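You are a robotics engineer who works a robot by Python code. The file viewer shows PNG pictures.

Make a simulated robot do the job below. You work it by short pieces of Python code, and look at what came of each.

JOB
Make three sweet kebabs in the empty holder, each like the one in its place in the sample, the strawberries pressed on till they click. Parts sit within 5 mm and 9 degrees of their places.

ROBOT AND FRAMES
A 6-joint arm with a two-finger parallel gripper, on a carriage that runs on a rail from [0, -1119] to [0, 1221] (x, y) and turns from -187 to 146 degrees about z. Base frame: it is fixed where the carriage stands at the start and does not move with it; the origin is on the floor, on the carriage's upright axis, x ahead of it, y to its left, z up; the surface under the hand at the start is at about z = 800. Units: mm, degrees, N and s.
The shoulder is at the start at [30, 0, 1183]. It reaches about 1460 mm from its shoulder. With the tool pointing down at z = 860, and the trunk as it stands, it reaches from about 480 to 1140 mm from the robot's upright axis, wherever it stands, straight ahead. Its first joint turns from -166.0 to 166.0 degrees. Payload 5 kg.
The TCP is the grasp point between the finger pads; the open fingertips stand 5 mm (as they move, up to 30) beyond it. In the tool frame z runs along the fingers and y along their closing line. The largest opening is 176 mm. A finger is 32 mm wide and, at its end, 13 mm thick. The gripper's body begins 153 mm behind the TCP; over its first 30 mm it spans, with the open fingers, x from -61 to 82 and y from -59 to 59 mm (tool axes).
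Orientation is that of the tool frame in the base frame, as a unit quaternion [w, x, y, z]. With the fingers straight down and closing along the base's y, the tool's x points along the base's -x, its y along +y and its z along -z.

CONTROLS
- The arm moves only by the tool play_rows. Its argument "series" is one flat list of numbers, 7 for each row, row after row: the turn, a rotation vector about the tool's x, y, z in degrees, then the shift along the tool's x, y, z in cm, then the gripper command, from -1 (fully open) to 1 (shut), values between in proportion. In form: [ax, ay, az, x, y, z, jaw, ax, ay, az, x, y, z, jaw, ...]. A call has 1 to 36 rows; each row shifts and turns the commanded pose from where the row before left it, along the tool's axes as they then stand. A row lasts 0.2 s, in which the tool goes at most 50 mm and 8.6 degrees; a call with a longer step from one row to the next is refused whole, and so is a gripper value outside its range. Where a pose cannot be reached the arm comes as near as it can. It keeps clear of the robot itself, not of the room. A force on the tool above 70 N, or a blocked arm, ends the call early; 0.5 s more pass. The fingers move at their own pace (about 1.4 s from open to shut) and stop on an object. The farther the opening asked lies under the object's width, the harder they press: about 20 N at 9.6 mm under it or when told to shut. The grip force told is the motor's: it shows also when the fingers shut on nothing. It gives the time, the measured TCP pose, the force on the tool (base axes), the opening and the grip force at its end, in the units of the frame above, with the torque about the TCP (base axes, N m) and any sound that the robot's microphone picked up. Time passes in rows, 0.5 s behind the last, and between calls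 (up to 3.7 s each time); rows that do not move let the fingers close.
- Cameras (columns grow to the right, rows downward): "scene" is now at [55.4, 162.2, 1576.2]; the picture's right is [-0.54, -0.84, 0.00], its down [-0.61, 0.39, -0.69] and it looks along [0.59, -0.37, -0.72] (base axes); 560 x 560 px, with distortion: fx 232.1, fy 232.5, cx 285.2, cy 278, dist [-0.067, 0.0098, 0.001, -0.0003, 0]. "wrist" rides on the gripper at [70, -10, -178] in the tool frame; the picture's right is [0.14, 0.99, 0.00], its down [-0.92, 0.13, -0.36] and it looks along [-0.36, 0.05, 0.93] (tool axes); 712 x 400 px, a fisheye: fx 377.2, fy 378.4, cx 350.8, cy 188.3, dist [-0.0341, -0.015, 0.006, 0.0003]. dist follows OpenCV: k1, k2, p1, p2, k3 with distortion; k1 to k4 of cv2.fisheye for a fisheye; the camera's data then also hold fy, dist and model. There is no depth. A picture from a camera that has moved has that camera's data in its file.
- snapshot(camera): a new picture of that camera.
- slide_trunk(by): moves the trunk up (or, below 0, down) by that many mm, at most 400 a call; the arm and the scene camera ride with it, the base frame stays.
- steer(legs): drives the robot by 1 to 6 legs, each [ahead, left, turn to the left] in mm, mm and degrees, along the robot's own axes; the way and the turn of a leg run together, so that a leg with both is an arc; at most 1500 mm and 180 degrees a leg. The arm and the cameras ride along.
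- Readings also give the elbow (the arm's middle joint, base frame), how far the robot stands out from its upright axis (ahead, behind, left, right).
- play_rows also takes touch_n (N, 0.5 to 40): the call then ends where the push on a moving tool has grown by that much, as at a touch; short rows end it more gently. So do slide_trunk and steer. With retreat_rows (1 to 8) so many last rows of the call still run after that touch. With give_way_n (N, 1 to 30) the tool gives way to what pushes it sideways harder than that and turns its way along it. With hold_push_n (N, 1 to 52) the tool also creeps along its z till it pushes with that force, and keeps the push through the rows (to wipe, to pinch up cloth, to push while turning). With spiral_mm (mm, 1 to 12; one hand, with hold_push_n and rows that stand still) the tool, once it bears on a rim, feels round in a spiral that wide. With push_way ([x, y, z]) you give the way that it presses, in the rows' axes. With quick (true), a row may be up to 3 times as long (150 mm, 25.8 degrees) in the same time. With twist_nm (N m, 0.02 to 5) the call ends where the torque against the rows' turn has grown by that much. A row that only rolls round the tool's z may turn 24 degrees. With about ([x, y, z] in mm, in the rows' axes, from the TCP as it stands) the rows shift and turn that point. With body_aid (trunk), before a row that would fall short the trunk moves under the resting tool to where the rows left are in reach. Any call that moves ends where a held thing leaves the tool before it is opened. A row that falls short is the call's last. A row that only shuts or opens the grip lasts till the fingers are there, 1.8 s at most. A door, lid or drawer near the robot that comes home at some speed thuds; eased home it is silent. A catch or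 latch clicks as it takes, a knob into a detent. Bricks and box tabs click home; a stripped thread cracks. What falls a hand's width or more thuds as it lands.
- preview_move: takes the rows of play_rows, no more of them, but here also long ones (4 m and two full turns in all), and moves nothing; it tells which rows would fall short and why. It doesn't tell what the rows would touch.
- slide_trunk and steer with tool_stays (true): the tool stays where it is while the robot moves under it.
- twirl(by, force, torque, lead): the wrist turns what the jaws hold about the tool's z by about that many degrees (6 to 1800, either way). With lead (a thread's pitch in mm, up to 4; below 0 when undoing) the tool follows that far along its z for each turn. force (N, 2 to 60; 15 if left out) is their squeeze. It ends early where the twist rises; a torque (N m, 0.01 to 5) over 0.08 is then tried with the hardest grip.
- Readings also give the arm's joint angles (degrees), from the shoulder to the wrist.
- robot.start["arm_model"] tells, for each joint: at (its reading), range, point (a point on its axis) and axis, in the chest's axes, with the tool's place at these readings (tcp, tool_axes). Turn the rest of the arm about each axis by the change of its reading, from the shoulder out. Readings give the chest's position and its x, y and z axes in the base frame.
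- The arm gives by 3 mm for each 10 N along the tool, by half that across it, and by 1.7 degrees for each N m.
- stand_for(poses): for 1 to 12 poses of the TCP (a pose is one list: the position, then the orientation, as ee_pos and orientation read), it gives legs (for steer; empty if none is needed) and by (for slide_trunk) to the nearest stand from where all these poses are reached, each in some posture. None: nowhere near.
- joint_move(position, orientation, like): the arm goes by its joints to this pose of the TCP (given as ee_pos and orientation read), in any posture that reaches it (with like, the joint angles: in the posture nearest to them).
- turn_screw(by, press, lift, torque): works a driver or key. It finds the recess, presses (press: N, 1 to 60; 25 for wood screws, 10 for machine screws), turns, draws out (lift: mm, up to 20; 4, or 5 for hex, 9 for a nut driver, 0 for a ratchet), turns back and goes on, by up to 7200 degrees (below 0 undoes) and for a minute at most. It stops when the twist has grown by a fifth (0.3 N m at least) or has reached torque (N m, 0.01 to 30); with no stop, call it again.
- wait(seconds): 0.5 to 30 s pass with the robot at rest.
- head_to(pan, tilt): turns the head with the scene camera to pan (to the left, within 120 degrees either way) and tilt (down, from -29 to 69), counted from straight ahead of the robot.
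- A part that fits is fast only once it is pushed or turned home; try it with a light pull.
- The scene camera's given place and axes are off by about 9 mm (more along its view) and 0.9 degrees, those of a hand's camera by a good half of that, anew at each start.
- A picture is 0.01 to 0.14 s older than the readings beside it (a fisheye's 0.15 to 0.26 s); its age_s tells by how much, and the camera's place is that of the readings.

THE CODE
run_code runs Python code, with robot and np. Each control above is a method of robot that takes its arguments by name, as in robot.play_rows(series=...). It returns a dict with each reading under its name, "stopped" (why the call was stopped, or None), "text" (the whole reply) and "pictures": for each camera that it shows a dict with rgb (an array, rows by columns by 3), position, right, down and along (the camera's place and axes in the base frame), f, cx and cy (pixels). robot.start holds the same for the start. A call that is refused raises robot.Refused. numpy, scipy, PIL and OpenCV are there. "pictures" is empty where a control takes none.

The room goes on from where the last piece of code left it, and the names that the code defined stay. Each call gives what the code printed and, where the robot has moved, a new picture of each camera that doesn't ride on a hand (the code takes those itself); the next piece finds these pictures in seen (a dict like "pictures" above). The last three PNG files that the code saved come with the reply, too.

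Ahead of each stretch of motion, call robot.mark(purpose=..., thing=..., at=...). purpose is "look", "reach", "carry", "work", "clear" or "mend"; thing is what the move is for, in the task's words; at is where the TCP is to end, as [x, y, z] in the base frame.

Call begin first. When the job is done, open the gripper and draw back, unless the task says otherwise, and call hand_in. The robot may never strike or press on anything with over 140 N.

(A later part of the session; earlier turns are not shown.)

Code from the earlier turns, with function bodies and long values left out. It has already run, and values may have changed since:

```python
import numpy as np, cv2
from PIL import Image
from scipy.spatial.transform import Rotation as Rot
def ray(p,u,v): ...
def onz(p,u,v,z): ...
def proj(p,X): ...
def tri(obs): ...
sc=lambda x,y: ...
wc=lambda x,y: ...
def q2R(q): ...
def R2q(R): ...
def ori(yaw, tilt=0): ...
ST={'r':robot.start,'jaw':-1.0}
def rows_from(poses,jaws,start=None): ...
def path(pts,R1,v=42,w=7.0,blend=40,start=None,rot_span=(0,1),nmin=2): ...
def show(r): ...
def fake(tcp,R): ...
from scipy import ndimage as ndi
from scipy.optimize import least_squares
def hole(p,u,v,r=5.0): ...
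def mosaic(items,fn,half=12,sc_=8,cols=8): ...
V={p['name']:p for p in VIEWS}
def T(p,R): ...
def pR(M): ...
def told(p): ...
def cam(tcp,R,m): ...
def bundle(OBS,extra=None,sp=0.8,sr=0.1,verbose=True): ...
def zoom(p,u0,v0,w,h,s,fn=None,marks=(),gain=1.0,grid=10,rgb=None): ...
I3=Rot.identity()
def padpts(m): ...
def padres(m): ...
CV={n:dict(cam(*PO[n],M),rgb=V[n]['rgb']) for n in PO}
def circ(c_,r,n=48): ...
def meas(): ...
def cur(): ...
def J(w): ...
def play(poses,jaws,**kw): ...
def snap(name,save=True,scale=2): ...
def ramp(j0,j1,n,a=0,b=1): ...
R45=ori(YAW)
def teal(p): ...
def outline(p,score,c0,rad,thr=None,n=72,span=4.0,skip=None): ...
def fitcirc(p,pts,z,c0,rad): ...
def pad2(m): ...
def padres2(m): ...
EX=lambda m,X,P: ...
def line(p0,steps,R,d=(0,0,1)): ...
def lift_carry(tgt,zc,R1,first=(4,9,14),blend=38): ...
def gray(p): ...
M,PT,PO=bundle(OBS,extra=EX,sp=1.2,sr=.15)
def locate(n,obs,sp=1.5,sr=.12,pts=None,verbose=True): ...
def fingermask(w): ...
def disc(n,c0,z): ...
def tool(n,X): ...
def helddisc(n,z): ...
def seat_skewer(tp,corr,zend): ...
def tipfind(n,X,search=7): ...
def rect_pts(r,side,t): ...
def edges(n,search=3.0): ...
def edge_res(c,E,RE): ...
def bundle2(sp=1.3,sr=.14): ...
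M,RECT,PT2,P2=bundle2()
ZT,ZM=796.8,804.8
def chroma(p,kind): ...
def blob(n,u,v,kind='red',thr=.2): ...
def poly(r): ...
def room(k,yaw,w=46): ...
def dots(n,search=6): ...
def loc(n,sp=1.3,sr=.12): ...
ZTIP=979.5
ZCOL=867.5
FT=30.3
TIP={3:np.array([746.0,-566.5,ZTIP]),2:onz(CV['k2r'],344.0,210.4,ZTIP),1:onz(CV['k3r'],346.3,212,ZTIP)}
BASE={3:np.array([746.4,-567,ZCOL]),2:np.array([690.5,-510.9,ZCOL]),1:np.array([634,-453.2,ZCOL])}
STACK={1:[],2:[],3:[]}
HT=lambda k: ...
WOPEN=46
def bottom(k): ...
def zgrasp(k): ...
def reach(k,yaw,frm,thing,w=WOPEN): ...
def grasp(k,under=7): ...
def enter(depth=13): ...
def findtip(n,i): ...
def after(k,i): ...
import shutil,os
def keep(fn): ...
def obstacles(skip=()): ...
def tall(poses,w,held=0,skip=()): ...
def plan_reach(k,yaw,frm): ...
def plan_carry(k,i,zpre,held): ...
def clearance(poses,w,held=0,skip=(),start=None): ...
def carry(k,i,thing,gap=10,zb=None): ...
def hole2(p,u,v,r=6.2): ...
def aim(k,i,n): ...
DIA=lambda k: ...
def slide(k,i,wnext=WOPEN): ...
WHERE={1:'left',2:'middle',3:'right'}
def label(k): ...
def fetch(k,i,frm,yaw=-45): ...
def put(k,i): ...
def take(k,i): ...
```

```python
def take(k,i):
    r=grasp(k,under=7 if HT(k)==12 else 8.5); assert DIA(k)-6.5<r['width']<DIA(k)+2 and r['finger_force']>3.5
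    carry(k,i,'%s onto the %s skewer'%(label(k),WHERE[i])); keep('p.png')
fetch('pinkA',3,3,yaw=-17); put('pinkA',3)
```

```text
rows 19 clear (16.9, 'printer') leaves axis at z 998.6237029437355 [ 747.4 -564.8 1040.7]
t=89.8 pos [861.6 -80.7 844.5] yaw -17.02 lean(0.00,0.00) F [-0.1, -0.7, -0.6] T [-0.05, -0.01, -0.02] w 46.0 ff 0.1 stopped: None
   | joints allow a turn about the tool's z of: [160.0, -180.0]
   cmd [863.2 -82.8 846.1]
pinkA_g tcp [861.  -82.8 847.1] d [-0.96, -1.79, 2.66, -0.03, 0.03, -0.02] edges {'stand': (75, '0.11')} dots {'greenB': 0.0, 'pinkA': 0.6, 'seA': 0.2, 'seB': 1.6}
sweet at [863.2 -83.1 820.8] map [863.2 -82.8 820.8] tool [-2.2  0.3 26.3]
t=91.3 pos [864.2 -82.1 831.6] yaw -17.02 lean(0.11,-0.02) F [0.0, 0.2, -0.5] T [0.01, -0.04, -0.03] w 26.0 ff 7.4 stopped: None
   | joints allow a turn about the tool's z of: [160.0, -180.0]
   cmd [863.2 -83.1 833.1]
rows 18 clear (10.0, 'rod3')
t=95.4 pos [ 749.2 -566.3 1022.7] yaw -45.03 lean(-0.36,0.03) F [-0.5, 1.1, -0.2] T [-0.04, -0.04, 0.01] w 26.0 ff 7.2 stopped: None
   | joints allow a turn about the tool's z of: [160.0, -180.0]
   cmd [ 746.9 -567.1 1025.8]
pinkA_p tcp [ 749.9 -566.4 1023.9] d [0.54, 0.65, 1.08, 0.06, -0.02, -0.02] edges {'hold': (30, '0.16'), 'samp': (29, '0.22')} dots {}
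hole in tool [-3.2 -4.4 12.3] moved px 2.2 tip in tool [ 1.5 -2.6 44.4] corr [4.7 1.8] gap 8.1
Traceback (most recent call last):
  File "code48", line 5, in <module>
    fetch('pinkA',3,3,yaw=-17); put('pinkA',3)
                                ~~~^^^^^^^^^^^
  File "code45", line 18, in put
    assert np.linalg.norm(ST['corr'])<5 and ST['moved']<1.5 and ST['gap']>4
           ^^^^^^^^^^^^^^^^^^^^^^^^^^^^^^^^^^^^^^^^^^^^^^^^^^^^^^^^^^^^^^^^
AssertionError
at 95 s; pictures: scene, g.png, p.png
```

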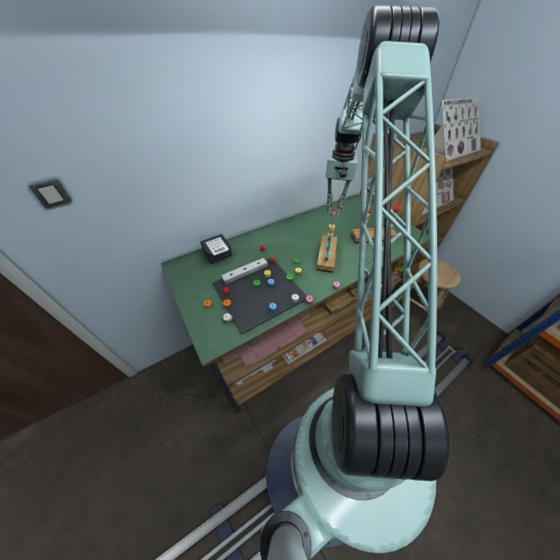

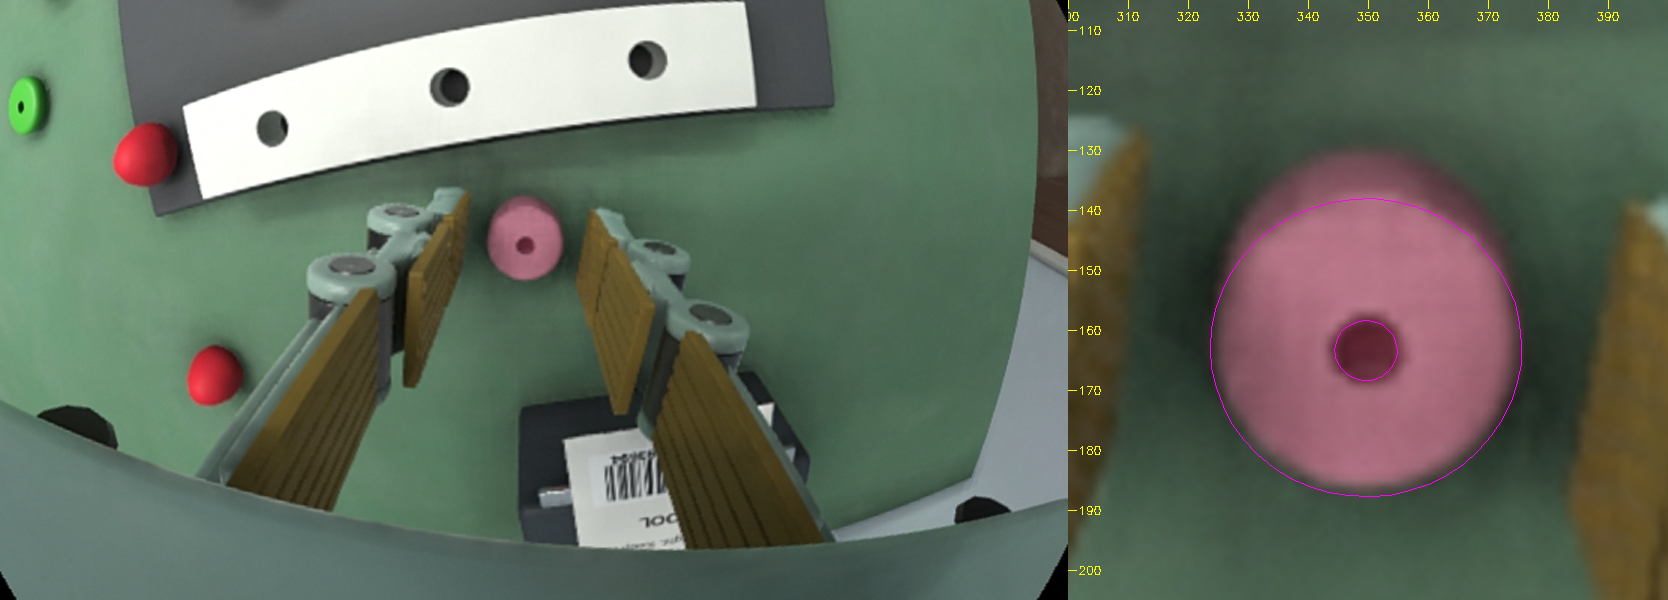

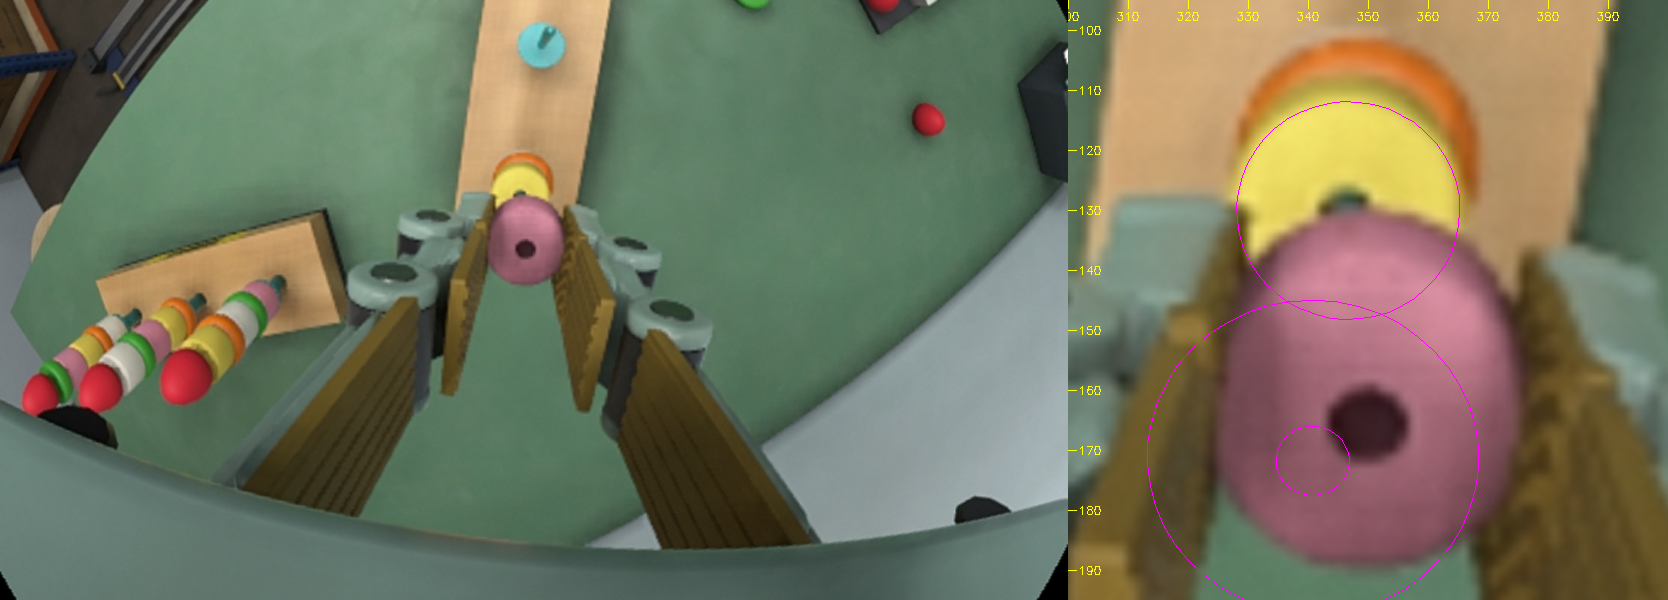

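```python
def hole3(p,u,v,r=6.3,s=8):
    f=p['rgb'].astype(float); th=np.linspace(0,2*np.pi,32,endpoint=False); D=np.c_[np.cos(th),np.sin(th)]
    g=np.arange(-s,s+.01,.5); U,W=np.meshgrid(u+g,v+g); Cc=np.stack([U,W],-1)[:,:,None,:]
    sm=lambda rr:np.stack([ndi.map_coordinates(f[...,k],[(Cc+rr*D)[...,1],(Cc+rr*D)[...,0]],order=1) for k in range(3)],-1)
    sc_=np.percentile(np.linalg.norm(sm(r+1.5)-sm(r-1.5),axis=-1),25,axis=-1); j,i=np.unravel_index(sc_.argmax(),sc_.shape)
    return hole2(p,U[j,i],W[j,i],r)
def aim(k,i,n):
    ct=dict(cam([0,0,0],I3,M),rgb=V[n]['rgb']); zt=ST['ztop']; u,v=proj(ct,[0,0,zt])[0]
    uc=hole3(V[k+'_c'],u,v); uv=hole3(V[n],u,v); h=onz(ct,*uv,zt); t=tool(n,TIP[i]); ST['hole']=h[:2]
    ST['corr']=t[:2]-h[:2]; ST['gap']=t[2]-zt-HT(k); ST['moved']=np.linalg.norm(np.subtract(uv,uc))
    print('hole in tool',h,'moved px %.1f'%ST['moved'],'tip in tool',t,'corr',ST['corr'],'gap %.1f'%ST['gap'])
    top=ZCOL+sum(HT(x) for x in STACK[i]); c=BASE[i]+(TIP[i]-BASE[i])*(top-ZCOL)/(ZTIP-ZCOL)
    mk=[proj(ct,circ(h,3.3)),proj(ct,circ(h,DIA(k)/2)),proj(CV[n],circ(c,14))]
    full=cv2.resize(V[n]['rgb'],(1068,600),interpolation=cv2.INTER_CUBIC); z=zoom(V[n],300,95,100,100,6,marks=mk)
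    Image.fromarray(np.hstack([full,z])).save('v.png')
aim('pinkA',3,'pinkA_p'); keep('p.png'); assert abs(ST['hole'][1])<1
put('pinkA',3)
```

```text
hole in tool [ 0.9  0.1 12.3] moved px 0.3 tip in tool [ 1.5 -2.6 44.4] corr [ 0.6 -2.6] gap 8.1
t=97.1 pos [ 746.8 -566.9 1003. ] yaw -45.03 lean(0.17,-0.19) F [-0.2, -0.1, -0.2] T [-0.01, 0.0, 0.02] w 26.0 ff 7.7 stopped: None
   | joints allow a turn about the tool's z of: [160.0, -180.0]
   cmd [ 747.7 -567.9 1002.8]
t=98.3 pos [ 745.9 -566.5  967.4] yaw -45.03 lean(-0.15,-0.06) F [-0.8, 0.5, 0.0] T [0.02, -0.04, 0.01] w 45.6 ff 0.1 stopped: None
   | mean force: [0.19, -0.04, -0.5]
   | joints allow a turn about the tool's z of: [160.0, -180.0]
   cmd [ 747.3 -567.8  965.8]
pinkA_r tcp [ 747.  -567.7  966.5] d [0.66, -1.0, -0.81, -0.02, -0.02, -0.04] edges {'hold': (26, '0.17'), 'samp': (35, '0.15')} dots {}
tip [ 746.1 -566.8  979.5] was [ 746.9 -567.1  979.5]
at 98 s; pictures: scene, p.png, r.png
```

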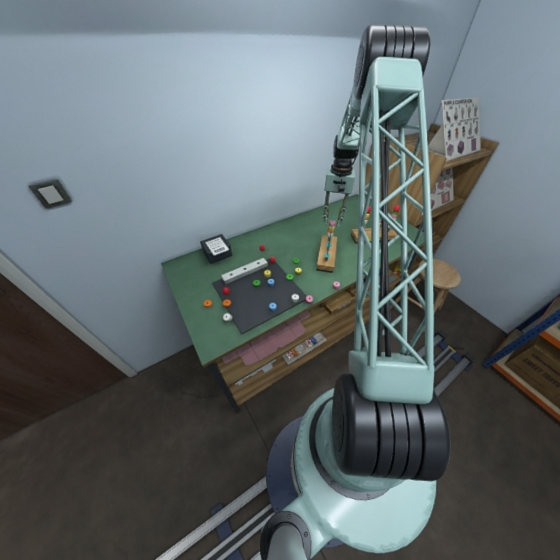

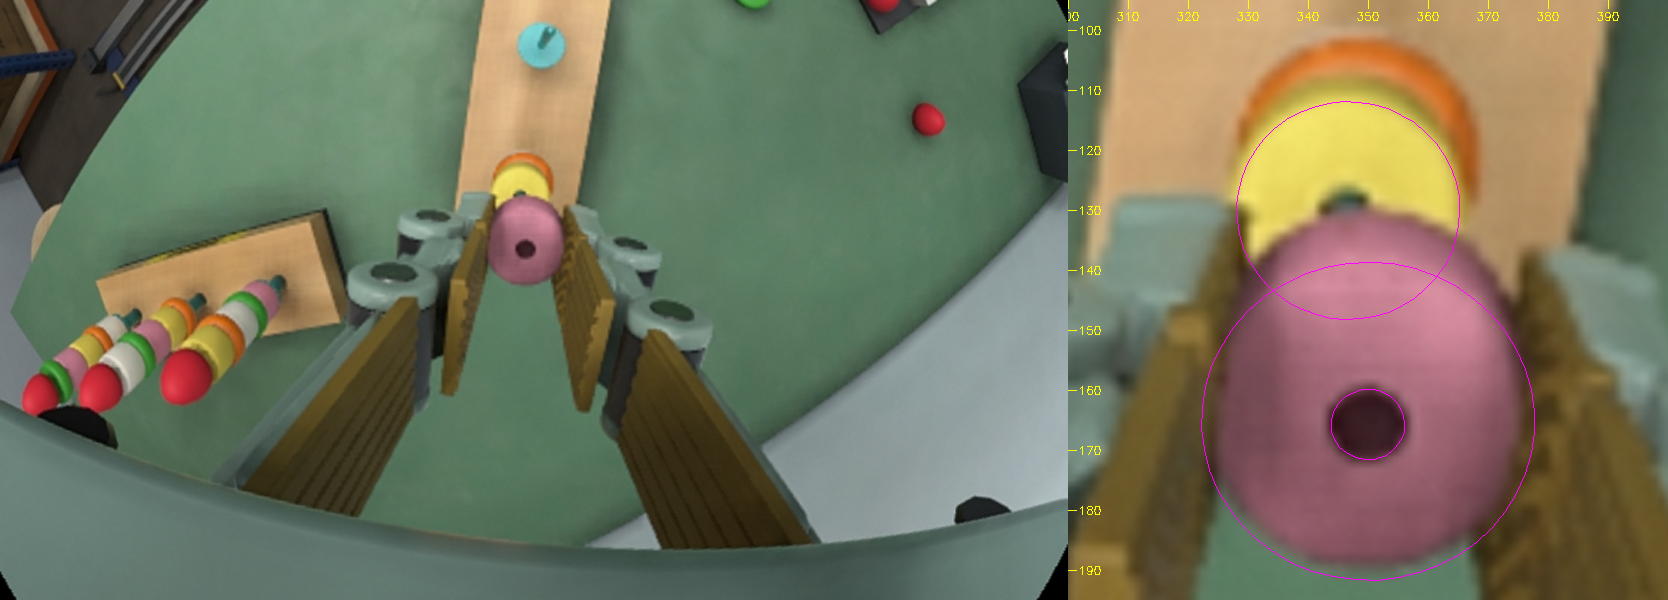

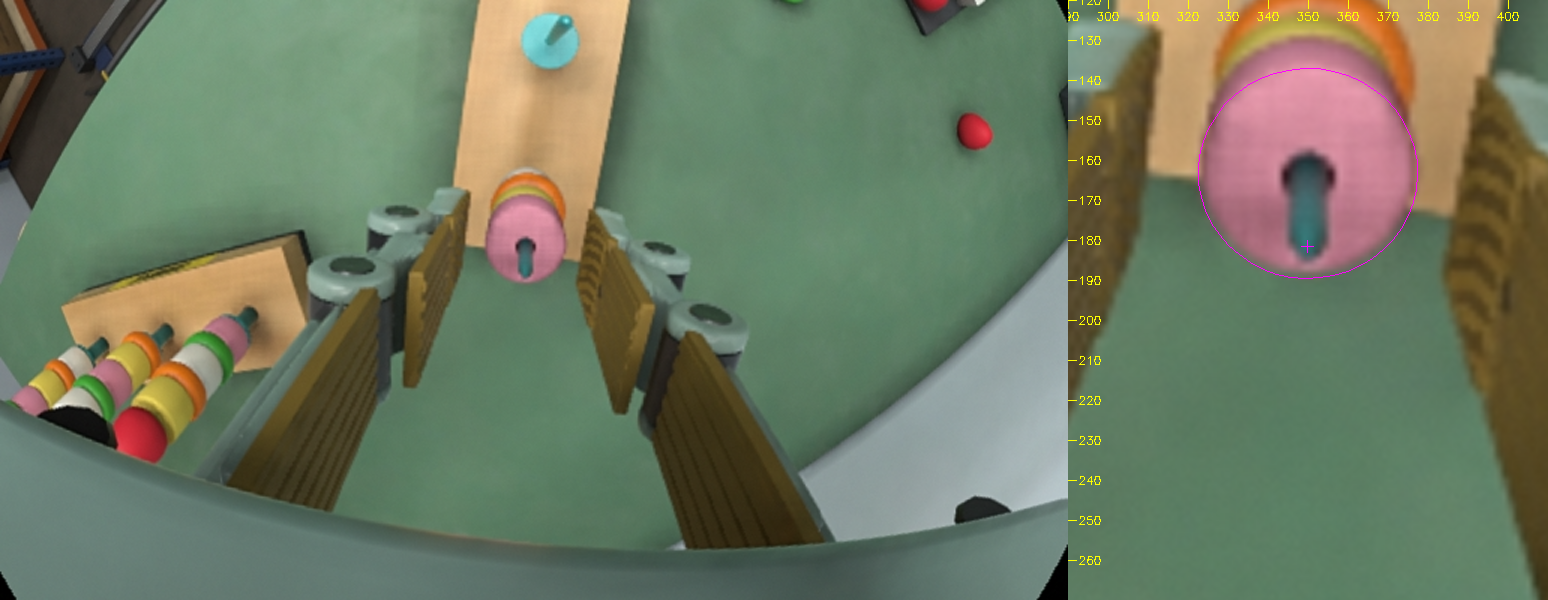

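```python
def reach(k,yaw,frm,thing,w=WOPEN):
    a=plan_reach(k,yaw,frm); c=clearance(a,w,skip=(k,frm)); print('rows',len(a),'clear',c); assert c[0]>4
    robot.mark(purpose='reach',thing=thing,at=[float(x) for x in np.r_[PT[k][:2],zgrasp(k)].round()])
    play(a,J(w)); ST['yaw']=yaw; n=k+'_g'; snap(n,save=False); tp,tR=loc(n); ST['cmd']=(tp.copy(),ori(yaw)); mk=[]
    if k[:3]!='red':
        u,v=proj(CV[n],PT[k])[0]; uv=hole3(V[n],u,v,r=5.8,s=12); X=onz(CV[n],*uv,PT[k][2]); print('sweet at',X,'map',PT[k],'tool',tool(n,X)); ST['obj']=X
        mk=[proj(CV[n],circ(X,3.3)),proj(CV[n],circ(X,DIA(k)/2))]
    full=cv2.resize(V[n]['rgb'],(1068,600),interpolation=cv2.INTER_CUBIC); z=zoom(V[n],300,105,100,100,6,marks=mk)
    Image.fromarray(np.hstack([full,z])).save('v.png')
fetch('greenB',3,3); put('greenB',3)
```

```text
rows 13 clear (20.0, 'rod3')
t=101.4 pos [ 734.4 -348.5  840.5] yaw -45.03 lean(-0.15,-0.06) F [-1.3, -0.2, -0.2] T [-0.03, -0.01, -0.03] w 45.6 ff 0.0 stopped: None
   | joints allow a turn about the tool's z of: [150.0, -190.0]
   cmd [ 736.6 -348.6  842.4]
greenB_g tcp [ 735.2 -349.   841.8] d [0.28, -0.33, 0.87, -0.11, 0.0, -0.03] edges {'hold': (33, '0.11'), 'stand': (47, '0.16')} dots {'greenB': 0.4, 'yellowC': 0.3, 'seA': 0.0, 'seB': 0.0}
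sweet at [ 736.5 -348.5  808.8] map [ 736.6 -348.6  808.8] tool [-0.6  1.4 33. ]
t=103.6 pos [ 735.  -348.7  829.3] yaw -45.03 lean(0.00,0.00) F [0.1, -0.4, 0.6] T [-0.01, -0.01, -0.01] w 33.6 ff 11.7 stopped: None
   | joints allow a turn about the tool's z of: [150.0, -190.0]
   cmd [ 736.5 -348.5  829.4]
rows 13 clear (10.0, 'rod3')
t=106.6 pos [ 746.6 -566.9 1021.5] yaw -45.03 lean(-0.11,0.04) F [-0.7, -0.1, -0.7] T [-0.05, 0.0, 0.0] w 33.6 ff 11.2 stopped: None
   | joints allow a turn about the tool's z of: [160.0, -180.0]
   cmd [ 746.1 -566.8 1022.1]
greenB_p tcp [ 748.2 -566.3 1027.2] d [0.23, 0.95, 5.95, 0.12, -0.03, -0.03] edges {'hold': (31, '0.21'), 'samp': (30, '0.26')} dots {}
hole in tool [-0.8 -0.1 20.6] moved px 0.1 tip in tool [ 1.  -2.  47.7] corr [ 1.8 -1.9] gap 15.1
t=108.4 pos [ 744.9 -566.9  993.1] yaw -45.03 lean(0.00,0.00) F [-0.1, -0.3, 0.8] T [0.0, 0.02, 0.0] w 33.6 ff 11.9 stopped: None
   | joints allow a turn about the tool's z of: [160.0, -180.0]
   cmd [ 745.6 -566.4  999.1]
t=109.6 pos [ 744.1 -564.7  983.5] yaw -45.03 lean(0.00,0.00) F [0.4, -1.2, 0.3] T [0.02, 0.01, 0.01] w 45.9 ff 0.1 stopped: None
   | mean force: [0.08, 0.06, 1.81]
   | joints allow a turn about the tool's z of: [160.0, -180.0]
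   cmd [ 745.7 -566.2  986.1]
greenB_r tcp [ 744.4 -566.3  983.8] d [-0.47, -0.63, -0.04, -0.05, 0.02, -0.04] edges {'hold': (28, '0.15'), 'samp': (34, '0.22')} dots {}
tip [ 746.3 -566.7  979.5] was [ 746.1 -566.8  979.5]
at 110 s; pictures: scene, g.png, p.png, r.png
```

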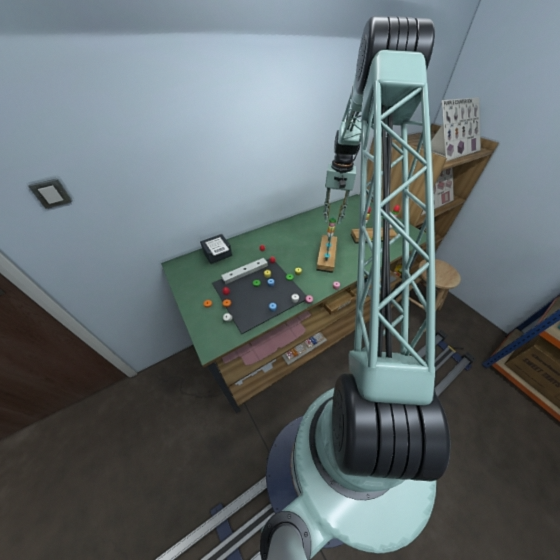

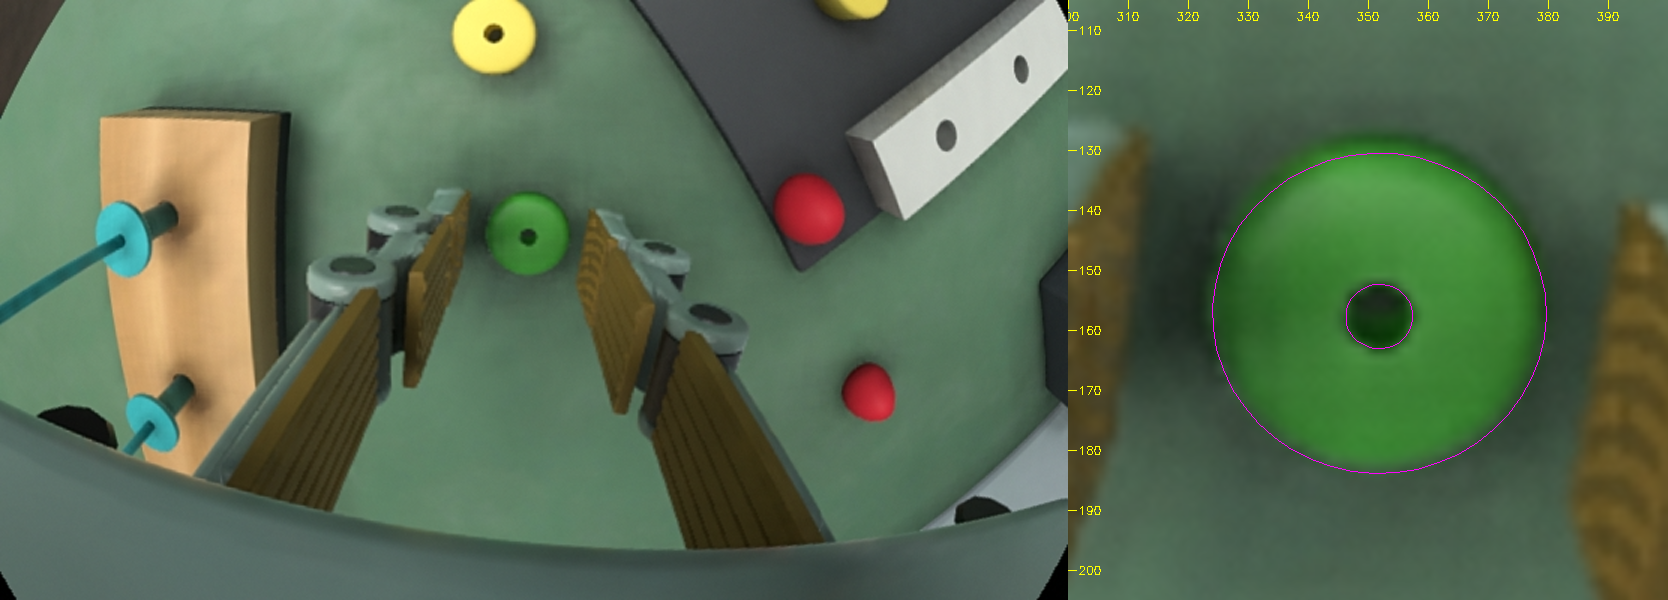

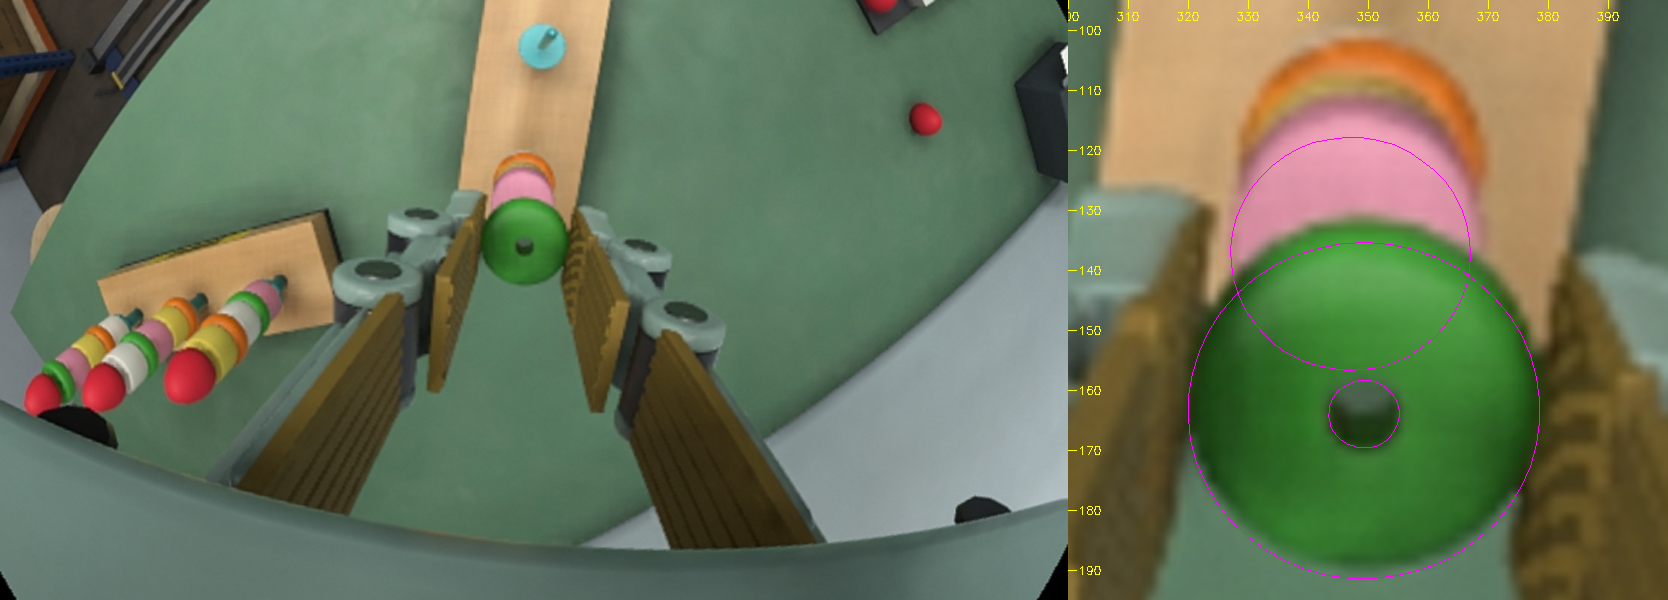

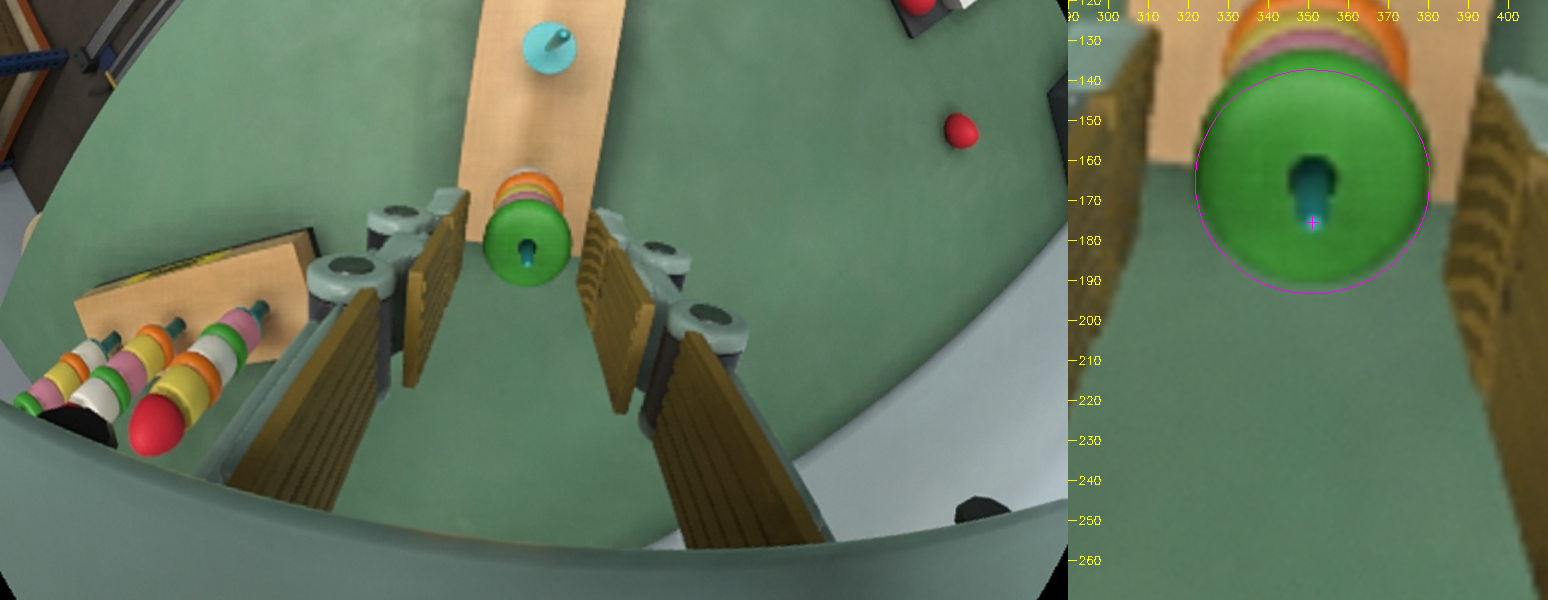

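```python
def rob(r,c): return np.sign(r)*c*np.sqrt(np.log1p((r/c)**2))
def loc(n,sp=1.0,sr=.10,verbose=True):
    p0,R0=told(V[n]); po=lambda x:(p0+x[:3],Rot.from_rotvec(x[3:],degrees=True)*R0); x=np.zeros(6); CV[n]=dict(cam(p0,R0,M),rgb=V[n]['rgb'])
    for it,search in enumerate((5,2.5)):
        o=dots(n,search=(6,3)[it]); E=edges(n,search); X=np.array([PT[k] for k in o]).reshape(-1,3); U=np.array(list(o.values())).reshape(-1,2)
        def f(x,c_):
            c=cam(*po(x),M); return np.r_[x[:3]/sp,x[3:]/sr,rob(np.r_[((proj(c,X)-U)/.3).ravel() if len(o) else [],edge_res(c,E,RECT)/.9],c_)]
        for c_ in ((8,2) if it==0 else (1.2,)): x=least_squares(f,x,args=(c_,)).x
        PO[n]=po(x); CV[n]=dict(cam(*PO[n],M),rgb=V[n]['rgb'])
    ed=np.linalg.norm(proj(CV[n],X)-U,axis=1) if len(o) else []
    if verbose: print(n,'tcp',PO[n][0],'d',np.round(x,2).tolist(),'edges',{k:(len(v),'%.2f'%np.median(np.abs(edge_res(CV[n],{k:v},RECT)))) for k,v in E.items()},'dots',{k:round(float(a),1) for k,a in zip(o,ed)})
    return PO[n]
for n in ('greenB_p','pinkA_p','yellowB_p','whiteA_e','greenB_r'): loc(n)
def red_edge(p,uv,w=None,thr=.17):
    s=chroma(p,'red'); m=s>thr; lab,_=ndi.label(m); l=lab[int(round(uv[1])),int(round(uv[0]))]
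    if l==0: return np.zeros((0,2))
    mm=lab==l; cy,cx=ndi.center_of_mass(mm); R_=np.sqrt(mm.sum()/np.pi); pts=[]; f=p['rgb'].astype(float); s2=f[...,0]-f[...,1]
    for t in np.linspace(0,2*np.pi,72,endpoint=False):
        rr=np.arange(R_*.5,R_*1.6+4,.2); q=np.array([cx,cy])+np.outer(rr,[np.cos(t),np.sin(t)])
        a=ndi.map_coordinates(mm*1.,[q[:,1],q[:,0]],order=1); i=np.argmax(a<.5)
        if i<12 or i>len(rr)-13 or q[i].min()<3 or q[i,0]>708: continue
        v=ndi.map_coordinates(s2,[q[i-11:i+12,1],q[i-11:i+12,0]],order=1); mid=(v[:2].mean()+v[-2:].mean())/2; j=np.argmax(v<mid)
        if j==0: continue
        if v[-2:].mean()>6 and w!='any': continue      # finger or wood behind
        pts.append(q[i-11+j-1]+(v[j-1]-mid)/(v[j-1]-v[j])*(q[1]-q[0]))
    return np.array(pts)
from scipy.interpolate import PchipInterpolator
KN=np.array([0,.08,.2,.35,.5,.65,.8,.92,1.])
def prof(par):
    f=np.linspace(0,1,90); return f*par[0],np.sqrt(np.maximum(PchipInterpolator(KN,np.r_[par[1:],0]**2)(f),0))
def sil(o,D,base,par,up=np.array([0,0,1.])):
    z,r=prof(par); Cn=base+z[:,None]*up; t=((Cn-o)@up)[None,:]/(D@up)[:,None]
    Q=o+t[...,None]*D[:,None,:]; d=np.linalg.norm(Q-Cn[None],axis=2)-r
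    return d.min(1)*np.abs(D@up)
ZB={'redA':ZM,'redB':ZM,'redC':ZT}; DATA=[]
for n in ('greenB_g','pinkA_g','whiteA_g','yellowB_g','orangeC_g','k3r','k2r','k1','k2','k3','k1r','w0'):
    for k in ZB:
        u,v=proj(CV[n],PT[k])[0]
        if not(20<u<690 and 16<v<340) or fingermask(V[n]['w'])[int(v)-12:int(v)+12,int(u)-14:int(u)+14].any(): continue
        pts=red_edge(CV[n],(u,v))
        if len(pts)>30: DATA.append((n,k,CV[n]['position'],np.array([ray(CV[n],*q)[1] for q in pts])))
def f(x):
    par=x[:9]; xy=dict(zip(ZB,x[9:].reshape(3,2)))
    return np.r_[np.concatenate([sil(o,D,np.r_[xy[k],ZB[k]],par) for n,k,o,D in DATA]),np.diff(par[1:],2)*.15]
s=least_squares(f,np.r_[32,10,13.5,15,14.5,13,11,8.5,5,np.ravel([PT[k][:2] for k in ZB])],loss='soft_l1',f_scale=.3)
PAR=s.x[:9]; print([(n,k) for n,k,_,_ in DATA]); print('h',PAR[0],'z',KN*PAR[0],'r',PAR[1:],s.x[9:],np.median(np.abs(s.fun)))
for k,xy in zip(ZB,s.x[9:].reshape(3,2)): PT[k][:2]=xy
zoom(V['greenB_g'],500,100,110,200,5,'a.png'); zoom(V['pinkA_g'],60,70,120,210,5,'b.png')
```

```text
greenB_p tcp [ 748.9 -566.4 1024.4] d [0.86, 0.85, 3.08, -0.05, 0.01, -0.07] edges {'hold': (30, '0.47'), 'samp': (30, '0.41')} dots {}
pinkA_p tcp [ 750.  -566.4 1023.6] d [0.61, 0.67, 0.71, 0.03, -0.02, -0.02] edges {'hold': (30, '0.19'), 'samp': (28, '0.22')} dots {}
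yellowB_p tcp [ 747.4 -567.8 1025.6] d [0.18, 0.59, -0.35, 0.04, -0.02, -0.0] edges {'hold': (30, '0.13'), 'samp': (29, '0.19')} dots {}
whiteA_e tcp [ 745.2 -566.6 1004.5] d [0.28, 0.1, 1.9, -0.08, 0.03, -0.03] edges {'hold': (28, '0.17'), 'samp': (34, '0.30')} dots {}
greenB_r tcp [ 744.3 -566.2  983.9] d [-0.54, -0.57, 0.05, -0.04, 0.02, -0.02] edges {'hold': (28, '0.17'), 'samp': (33, '0.20')} dots {}
[('greenB_g', 'redB'), ('greenB_g', 'redC'), ('pinkA_g', 'redB'), ('whiteA_g', 'redB'), ('yellowB_g', 'redC'), ('k3r', 'redB'), ('k3r', 'redC'), ('k2r', 'redB'), ('k2r', 'redC'), ('k1', 'redC'), ('k1r', 'redC'), ('w0', 'redA'), ('w0', 'redB'), ('w0', 'redC')]
h 32.40965674096015 z [ 0.   2.6  6.5 11.3 16.2 21.1 25.9 29.8 32.4] r [ 4.5 12.5 14.2 14.5 13.4 11.8  9.2  6.3] [ 730.1   27.5  793.1 -245.8  909.8 -252.3] 0.14085733614650253
at 110 s; pictures: a.png, b.png
```

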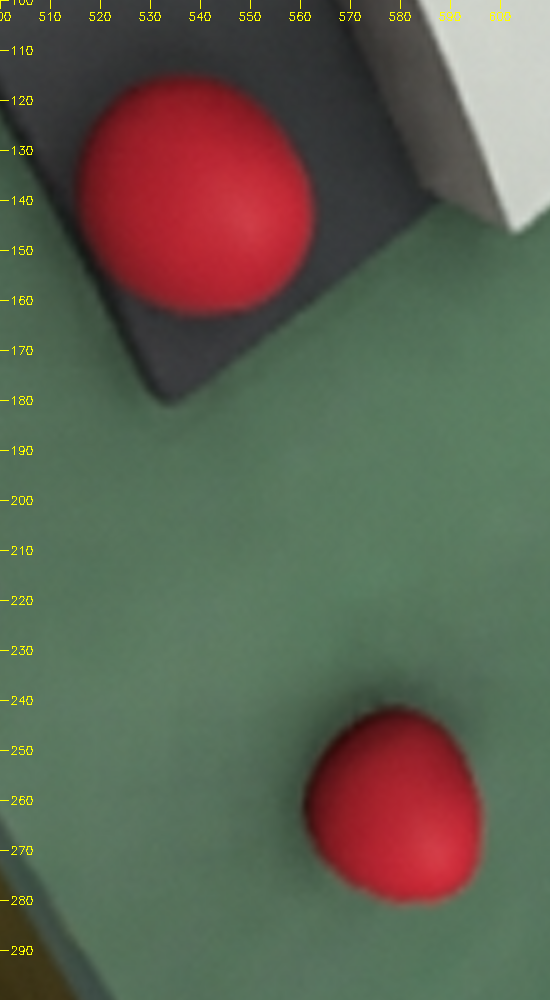

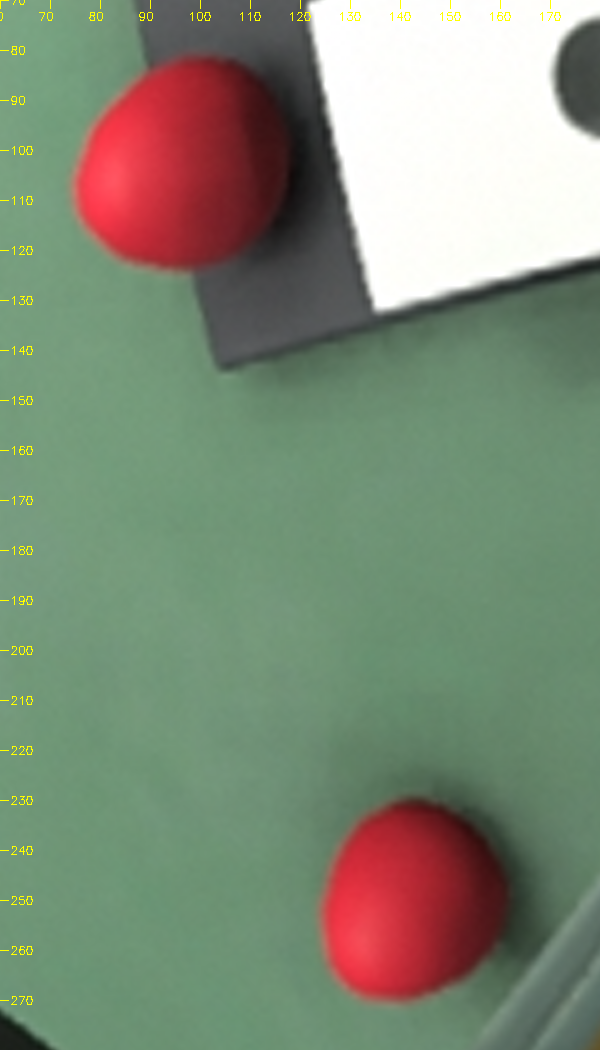

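```python
SAM={1:[700.5,-763.5],2:[666,-835.8],3:[631,-908]}
for i,xy in SAM.items():
    dat=[]
    for n in ('w3','whiteA_p','orangeC_p','yellowB_p','pinkA_p','k1p','greenB_r'):
        u,v=proj(CV[n],[*xy,980])[0]
        if not(10<u<690 and 16<v<340): continue
        pts=red_edge(CV[n],(u,v),w='any')
        if len(pts)==0: continue
        fm=fingermask(V[n]['w']); f_=V[n]['rgb'].astype(float); c_=pts.mean(0); ok=[]
        for q in pts:
            o_=q+(q-c_)/np.linalg.norm(q-c_)*3; col=f_[int(round(o_[1])),int(round(o_[0]))]
            if not fm[int(q[1]),int(q[0])] and col[0]-col[1]<25: ok.append(q)
        if len(ok)>20: dat.append((n,CV[n]['position'],np.array([ray(CV[n],*q)[1] for q in ok])))
    s=least_squares(lambda x:np.concatenate([sil(o,D,x,PAR) for n,o,D in dat]),[*xy,967],loss='cauchy',f_scale=.4)
    print(i,[d[0] for d in dat],s.x,np.median(np.abs(s.fun)))
```

```text
1 ['w3', 'whiteA_p', 'orangeC_p', 'yellowB_p', 'pinkA_p'] [ 702.4 -763.   967.6] 0.16309410358612045
2 ['w3', 'whiteA_p', 'orangeC_p', 'yellowB_p', 'pinkA_p'] [ 667.3 -835.4  967.7] 0.11797374032999026
3 ['w3', 'whiteA_p', 'orangeC_p', 'yellowB_p', 'pinkA_p'] [ 631.9 -907.8  967.7] 0.09476702014288782
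at 110 s; pictures: none, as the robot has not moved
```

```python
HT=lambda k:32.4 if k[:3]=='red' else (12 if k[:3] in('gre','ora') else 24)
DIA=lambda k:29 if k[:3]=='red' else (33 if k[:3] in('gre','ora') else 30)
def zgrasp(k):
    if k[:3]=='red': return ZB[k]+2.5+FT
    return bottom(k)+(2.3 if HT(k)==12 else 6)+FT
def sil_curve(p,base,up=np.array([0,0,1.])):
    z,r=prof(PAR); e1=np.cross(up,[0,1,0.]); e1/=np.linalg.norm(e1); e2=np.cross(up,e1); t=np.linspace(0,2*np.pi,60)
    P=np.concatenate([base+a*up+b*(np.outer(np.cos(t),e1)+np.outer(np.sin(t),e2)) for a,b in zip(z[::3],r[::3])]); h=cv2.convexHull(proj(p,P).astype('f4'))[:,0]; return np.vstack([h,h[:1]])
def berry_on_table(k):
    n=k+'_g'; p=CV[n]; pts=red_edge(p,proj(p,PT[k])[0]); D=np.array([ray(p,*q)[1] for q in pts])
    s=least_squares(lambda x:sil(p['position'],D,np.r_[x,ZB[k]],PAR),PT[k][:2],loss='cauchy',f_scale=.3); X=np.r_[s.x,ZB[k]]
    print('berry',X,'map',PT[k][:2],'tool',tool(n,X),len(pts),np.median(np.abs(s.fun))); ST['obj']=X
    full=cv2.resize(V[n]['rgb'],(1068,600),interpolation=cv2.INTER_CUBIC); z=zoom(V[n],300,105,100,100,6,marks=[sil_curve(p,X)])
    Image.fromarray(np.hstack([full,z])).save('g.png')
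reach('redC',-45,3,'strawberry for the right kebab'); os.remove('v.png'); berry_on_table('redC')
```

```text
rows 15 clear (19.0, 'rod3')
t=113.4 pos [ 908.7 -252.7  843.4] yaw -45.03 lean(-0.15,-0.06) F [-0.6, -0.3, -0.2] T [-0.01, -0.03, 0.02] w 45.9 ff 0.1 stopped: None
   | joints allow a turn about the tool's z of: [140.0, -200.0]
   cmd [ 909.8 -252.3  842.6]
redC_g tcp [ 908.9 -253.1  844.7] d [-0.2, -0.2, 0.44, -0.02, 0.01, -0.01] edges {'hold': (3, '0.18')} dots {}
berry [ 909.1 -253.2  796.8] map [ 909.8 -252.3] tool [-0.3  0.2 47.9] 72 0.12857950300864168
at 113 s; pictures: scene, g.png
```

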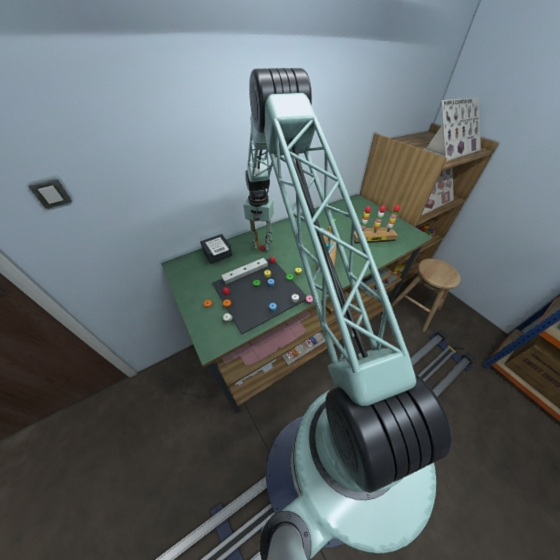

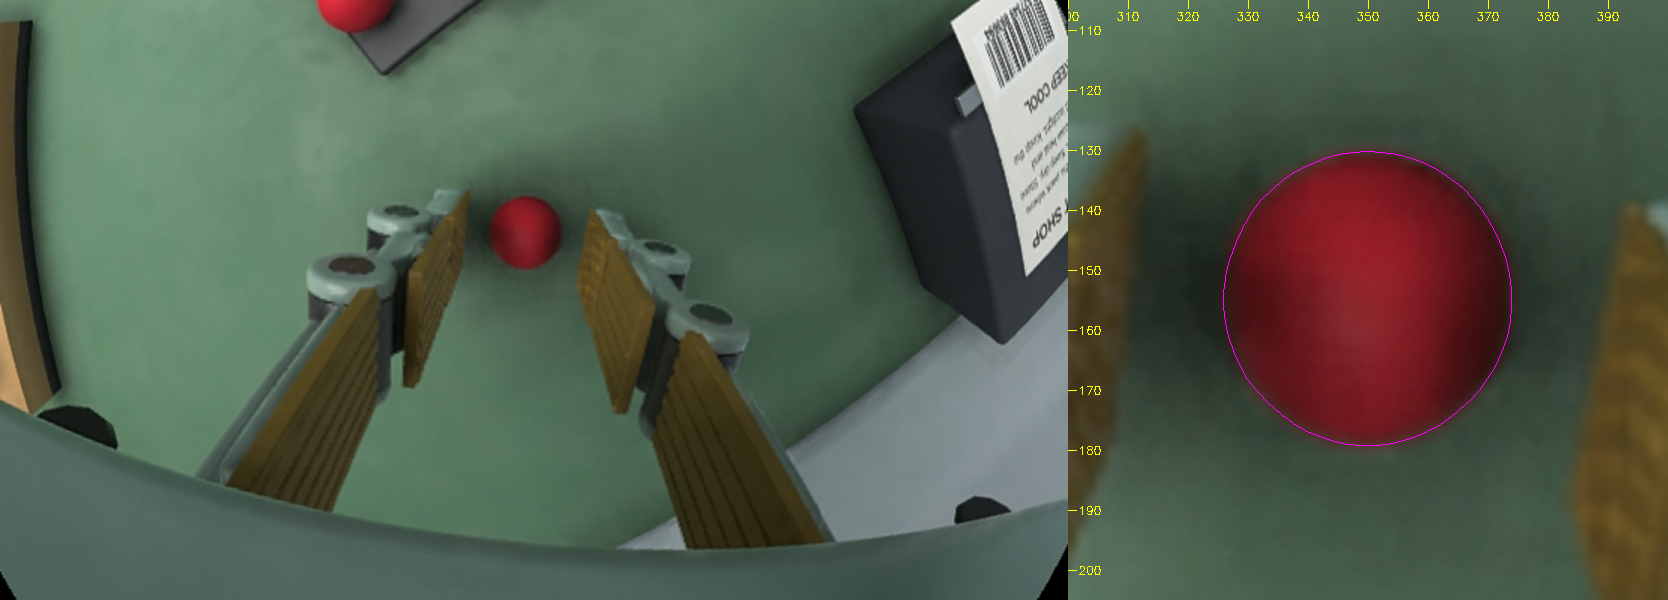

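```python
def berry_in_hand(n,zb,fit_tilt=False):
    ct=dict(cam([0,0,0],I3,M),rgb=V[n]['rgb']); up=np.array([0,0,-1.]); f_=V[n]['rgb'].astype(float)
    s2=f_[...,0]-f_[...,1]; ch=chroma(V[n],'red'); c0=proj(ct,[0,0,zb-12])[0]; m=ch>.24; lab,_=ndi.label(m); mm=lab==lab[int(c0[1]),int(c0[0])]; cy,cx=ndi.center_of_mass(mm); pts=[]
    for t in np.radians(np.r_[35:146:4,215:326:4]):
        rr=np.arange(17,34,.2); q=np.array([cx,cy])+np.outer(rr,[np.cos(t+.13),np.sin(t+.13)]); v=ndi.map_coordinates(s2,[q[:,1],q[:,0]],order=1)
        g=-ndi.gaussian_filter1d(v,3,order=1); j=g[4:-4].argmax()+4
        if g[j]>.8: pts.append(q[j])
    pts=np.array(pts); D=np.array([ray(ct,*q)[1] for q in pts])
    s=least_squares(lambda x:sil(ct['position'],D,np.r_[x,zb],PAR,up),[0,0.],loss='cauchy',f_scale=.3)
    return np.r_[s.x,zb],pts,ct,np.median(np.abs(s.fun))
def grasp_berry(k):
    p0,R0=cur(); p0=p0.copy(); p0[2]=.6*p0[2]+.4*(ZB[k]+2.5+FT+13); X=ST['obj']; ST['cmd']=(p0,R0)
    r=grasp(k,under=13); ST['zb']=2.5+FT+.5*(r['ee_pos'][2]-zgrasp(k))
    h,pts,ct,e=berry_in_hand(k+'_c',ST['zb']); print('base in tool',h,e); ST['hc']=h
    zoom(V[k+'_c'],300,105,100,100,8,'c.png',marks=[sil_curve(ct,h,np.array([0,0,-1.]))],gain=1.3); return r
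r=grasp_berry('redC')
```

```text
t=114.9 pos [ 909.5 -252.2  830.2] yaw -45.03 lean(-0.11,0.04) F [-0.6, -0.7, 0.1] T [0.02, 0.01, -0.02] w 28.0 ff 19.6 stopped: None
   | joints allow a turn about the tool's z of: [140.0, -200.0]
   cmd [ 909.1 -253.2  829.6]
base in tool [-0.2 -0.2 33.1] 0.06931288719582457
at 115 s; pictures: scene, c.png
```

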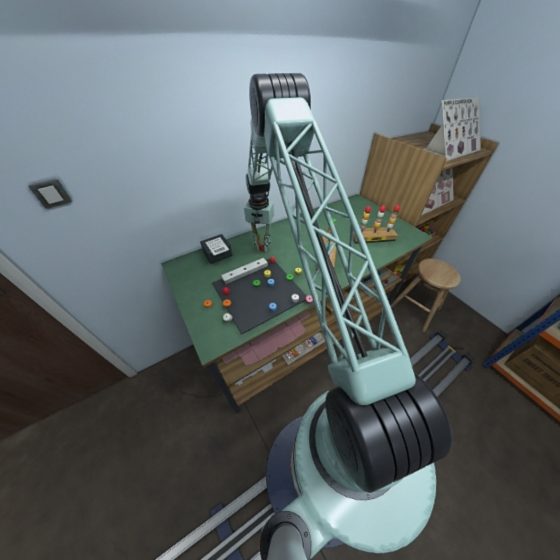

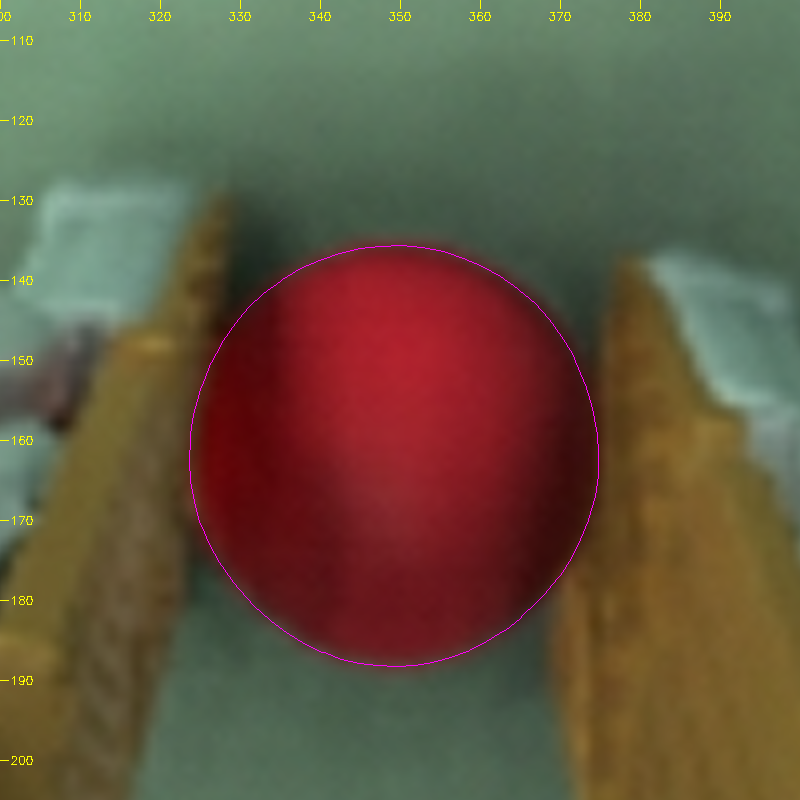

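```python
def aim_berry(k,i,n=None):
    n=n or k+'_p'; h,pts,ct,e=berry_in_hand(n,ST['zb']); t=tool(n,TIP[i]); ST['hole']=h[:2]; ST['corr']=t[:2]-h[:2]; ST['gap']=t[2]-h[2]; ST['moved']=np.linalg.norm(h-ST['hc'])
    print('base in tool',h,'fit %.2f'%e,'moved %.1f'%ST['moved'],'tip in tool',t,'corr',ST['corr'],'gap %.1f'%ST['gap'])
    mk=[sil_curve(ct,h,np.array([0,0,-1.]))]; z=ZCOL
    for x in STACK[i]:
        z+=HT(x)
        if HT(x)==12: mk.append(proj(CV[n],circ(BASE[i]+(TIP[i]-BASE[i])*(z-6-ZCOL)/(ZTIP-ZCOL),16.5)))
    full=cv2.resize(V[n]['rgb'],(1068,600),interpolation=cv2.INTER_CUBIC); z=zoom(V[n],300,95,100,100,6,marks=mk)
    Image.fromarray(np.hstack([full,z])).save('p.png')
carry('redC',3,'strawberry onto the right skewer',gap=8,zb=ST['zb']); aim_berry('redC',3)
```

```text
rows 15 clear (8.0, 'rod3')
t=118.4 pos [ 745.7 -566.1 1020.9] yaw -45.03 lean(-0.04,-0.11) F [0.1, -0.3, 0.7] T [-0.06, -0.02, -0.01] w 28.0 ff 19.8 stopped: None
   | joints allow a turn about the tool's z of: [160.0, -180.0]
   cmd [ 746.3 -566.7 1020.6]
redC_p tcp [ 746.3 -565.5 1019.8] d [0.06, 0.35, -0.34, 0.07, -0.02, -0.03] edges {'hold': (30, '0.11'), 'samp': (33, '0.31')} dots {}
base in tool [-0.1 -0.1 33.1] fit 0.06 moved 0.1 tip in tool [-0.9 -0.8 40.3] corr [-0.7 -0.7] gap 7.2
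at 118 s; pictures: scene, p.png
```

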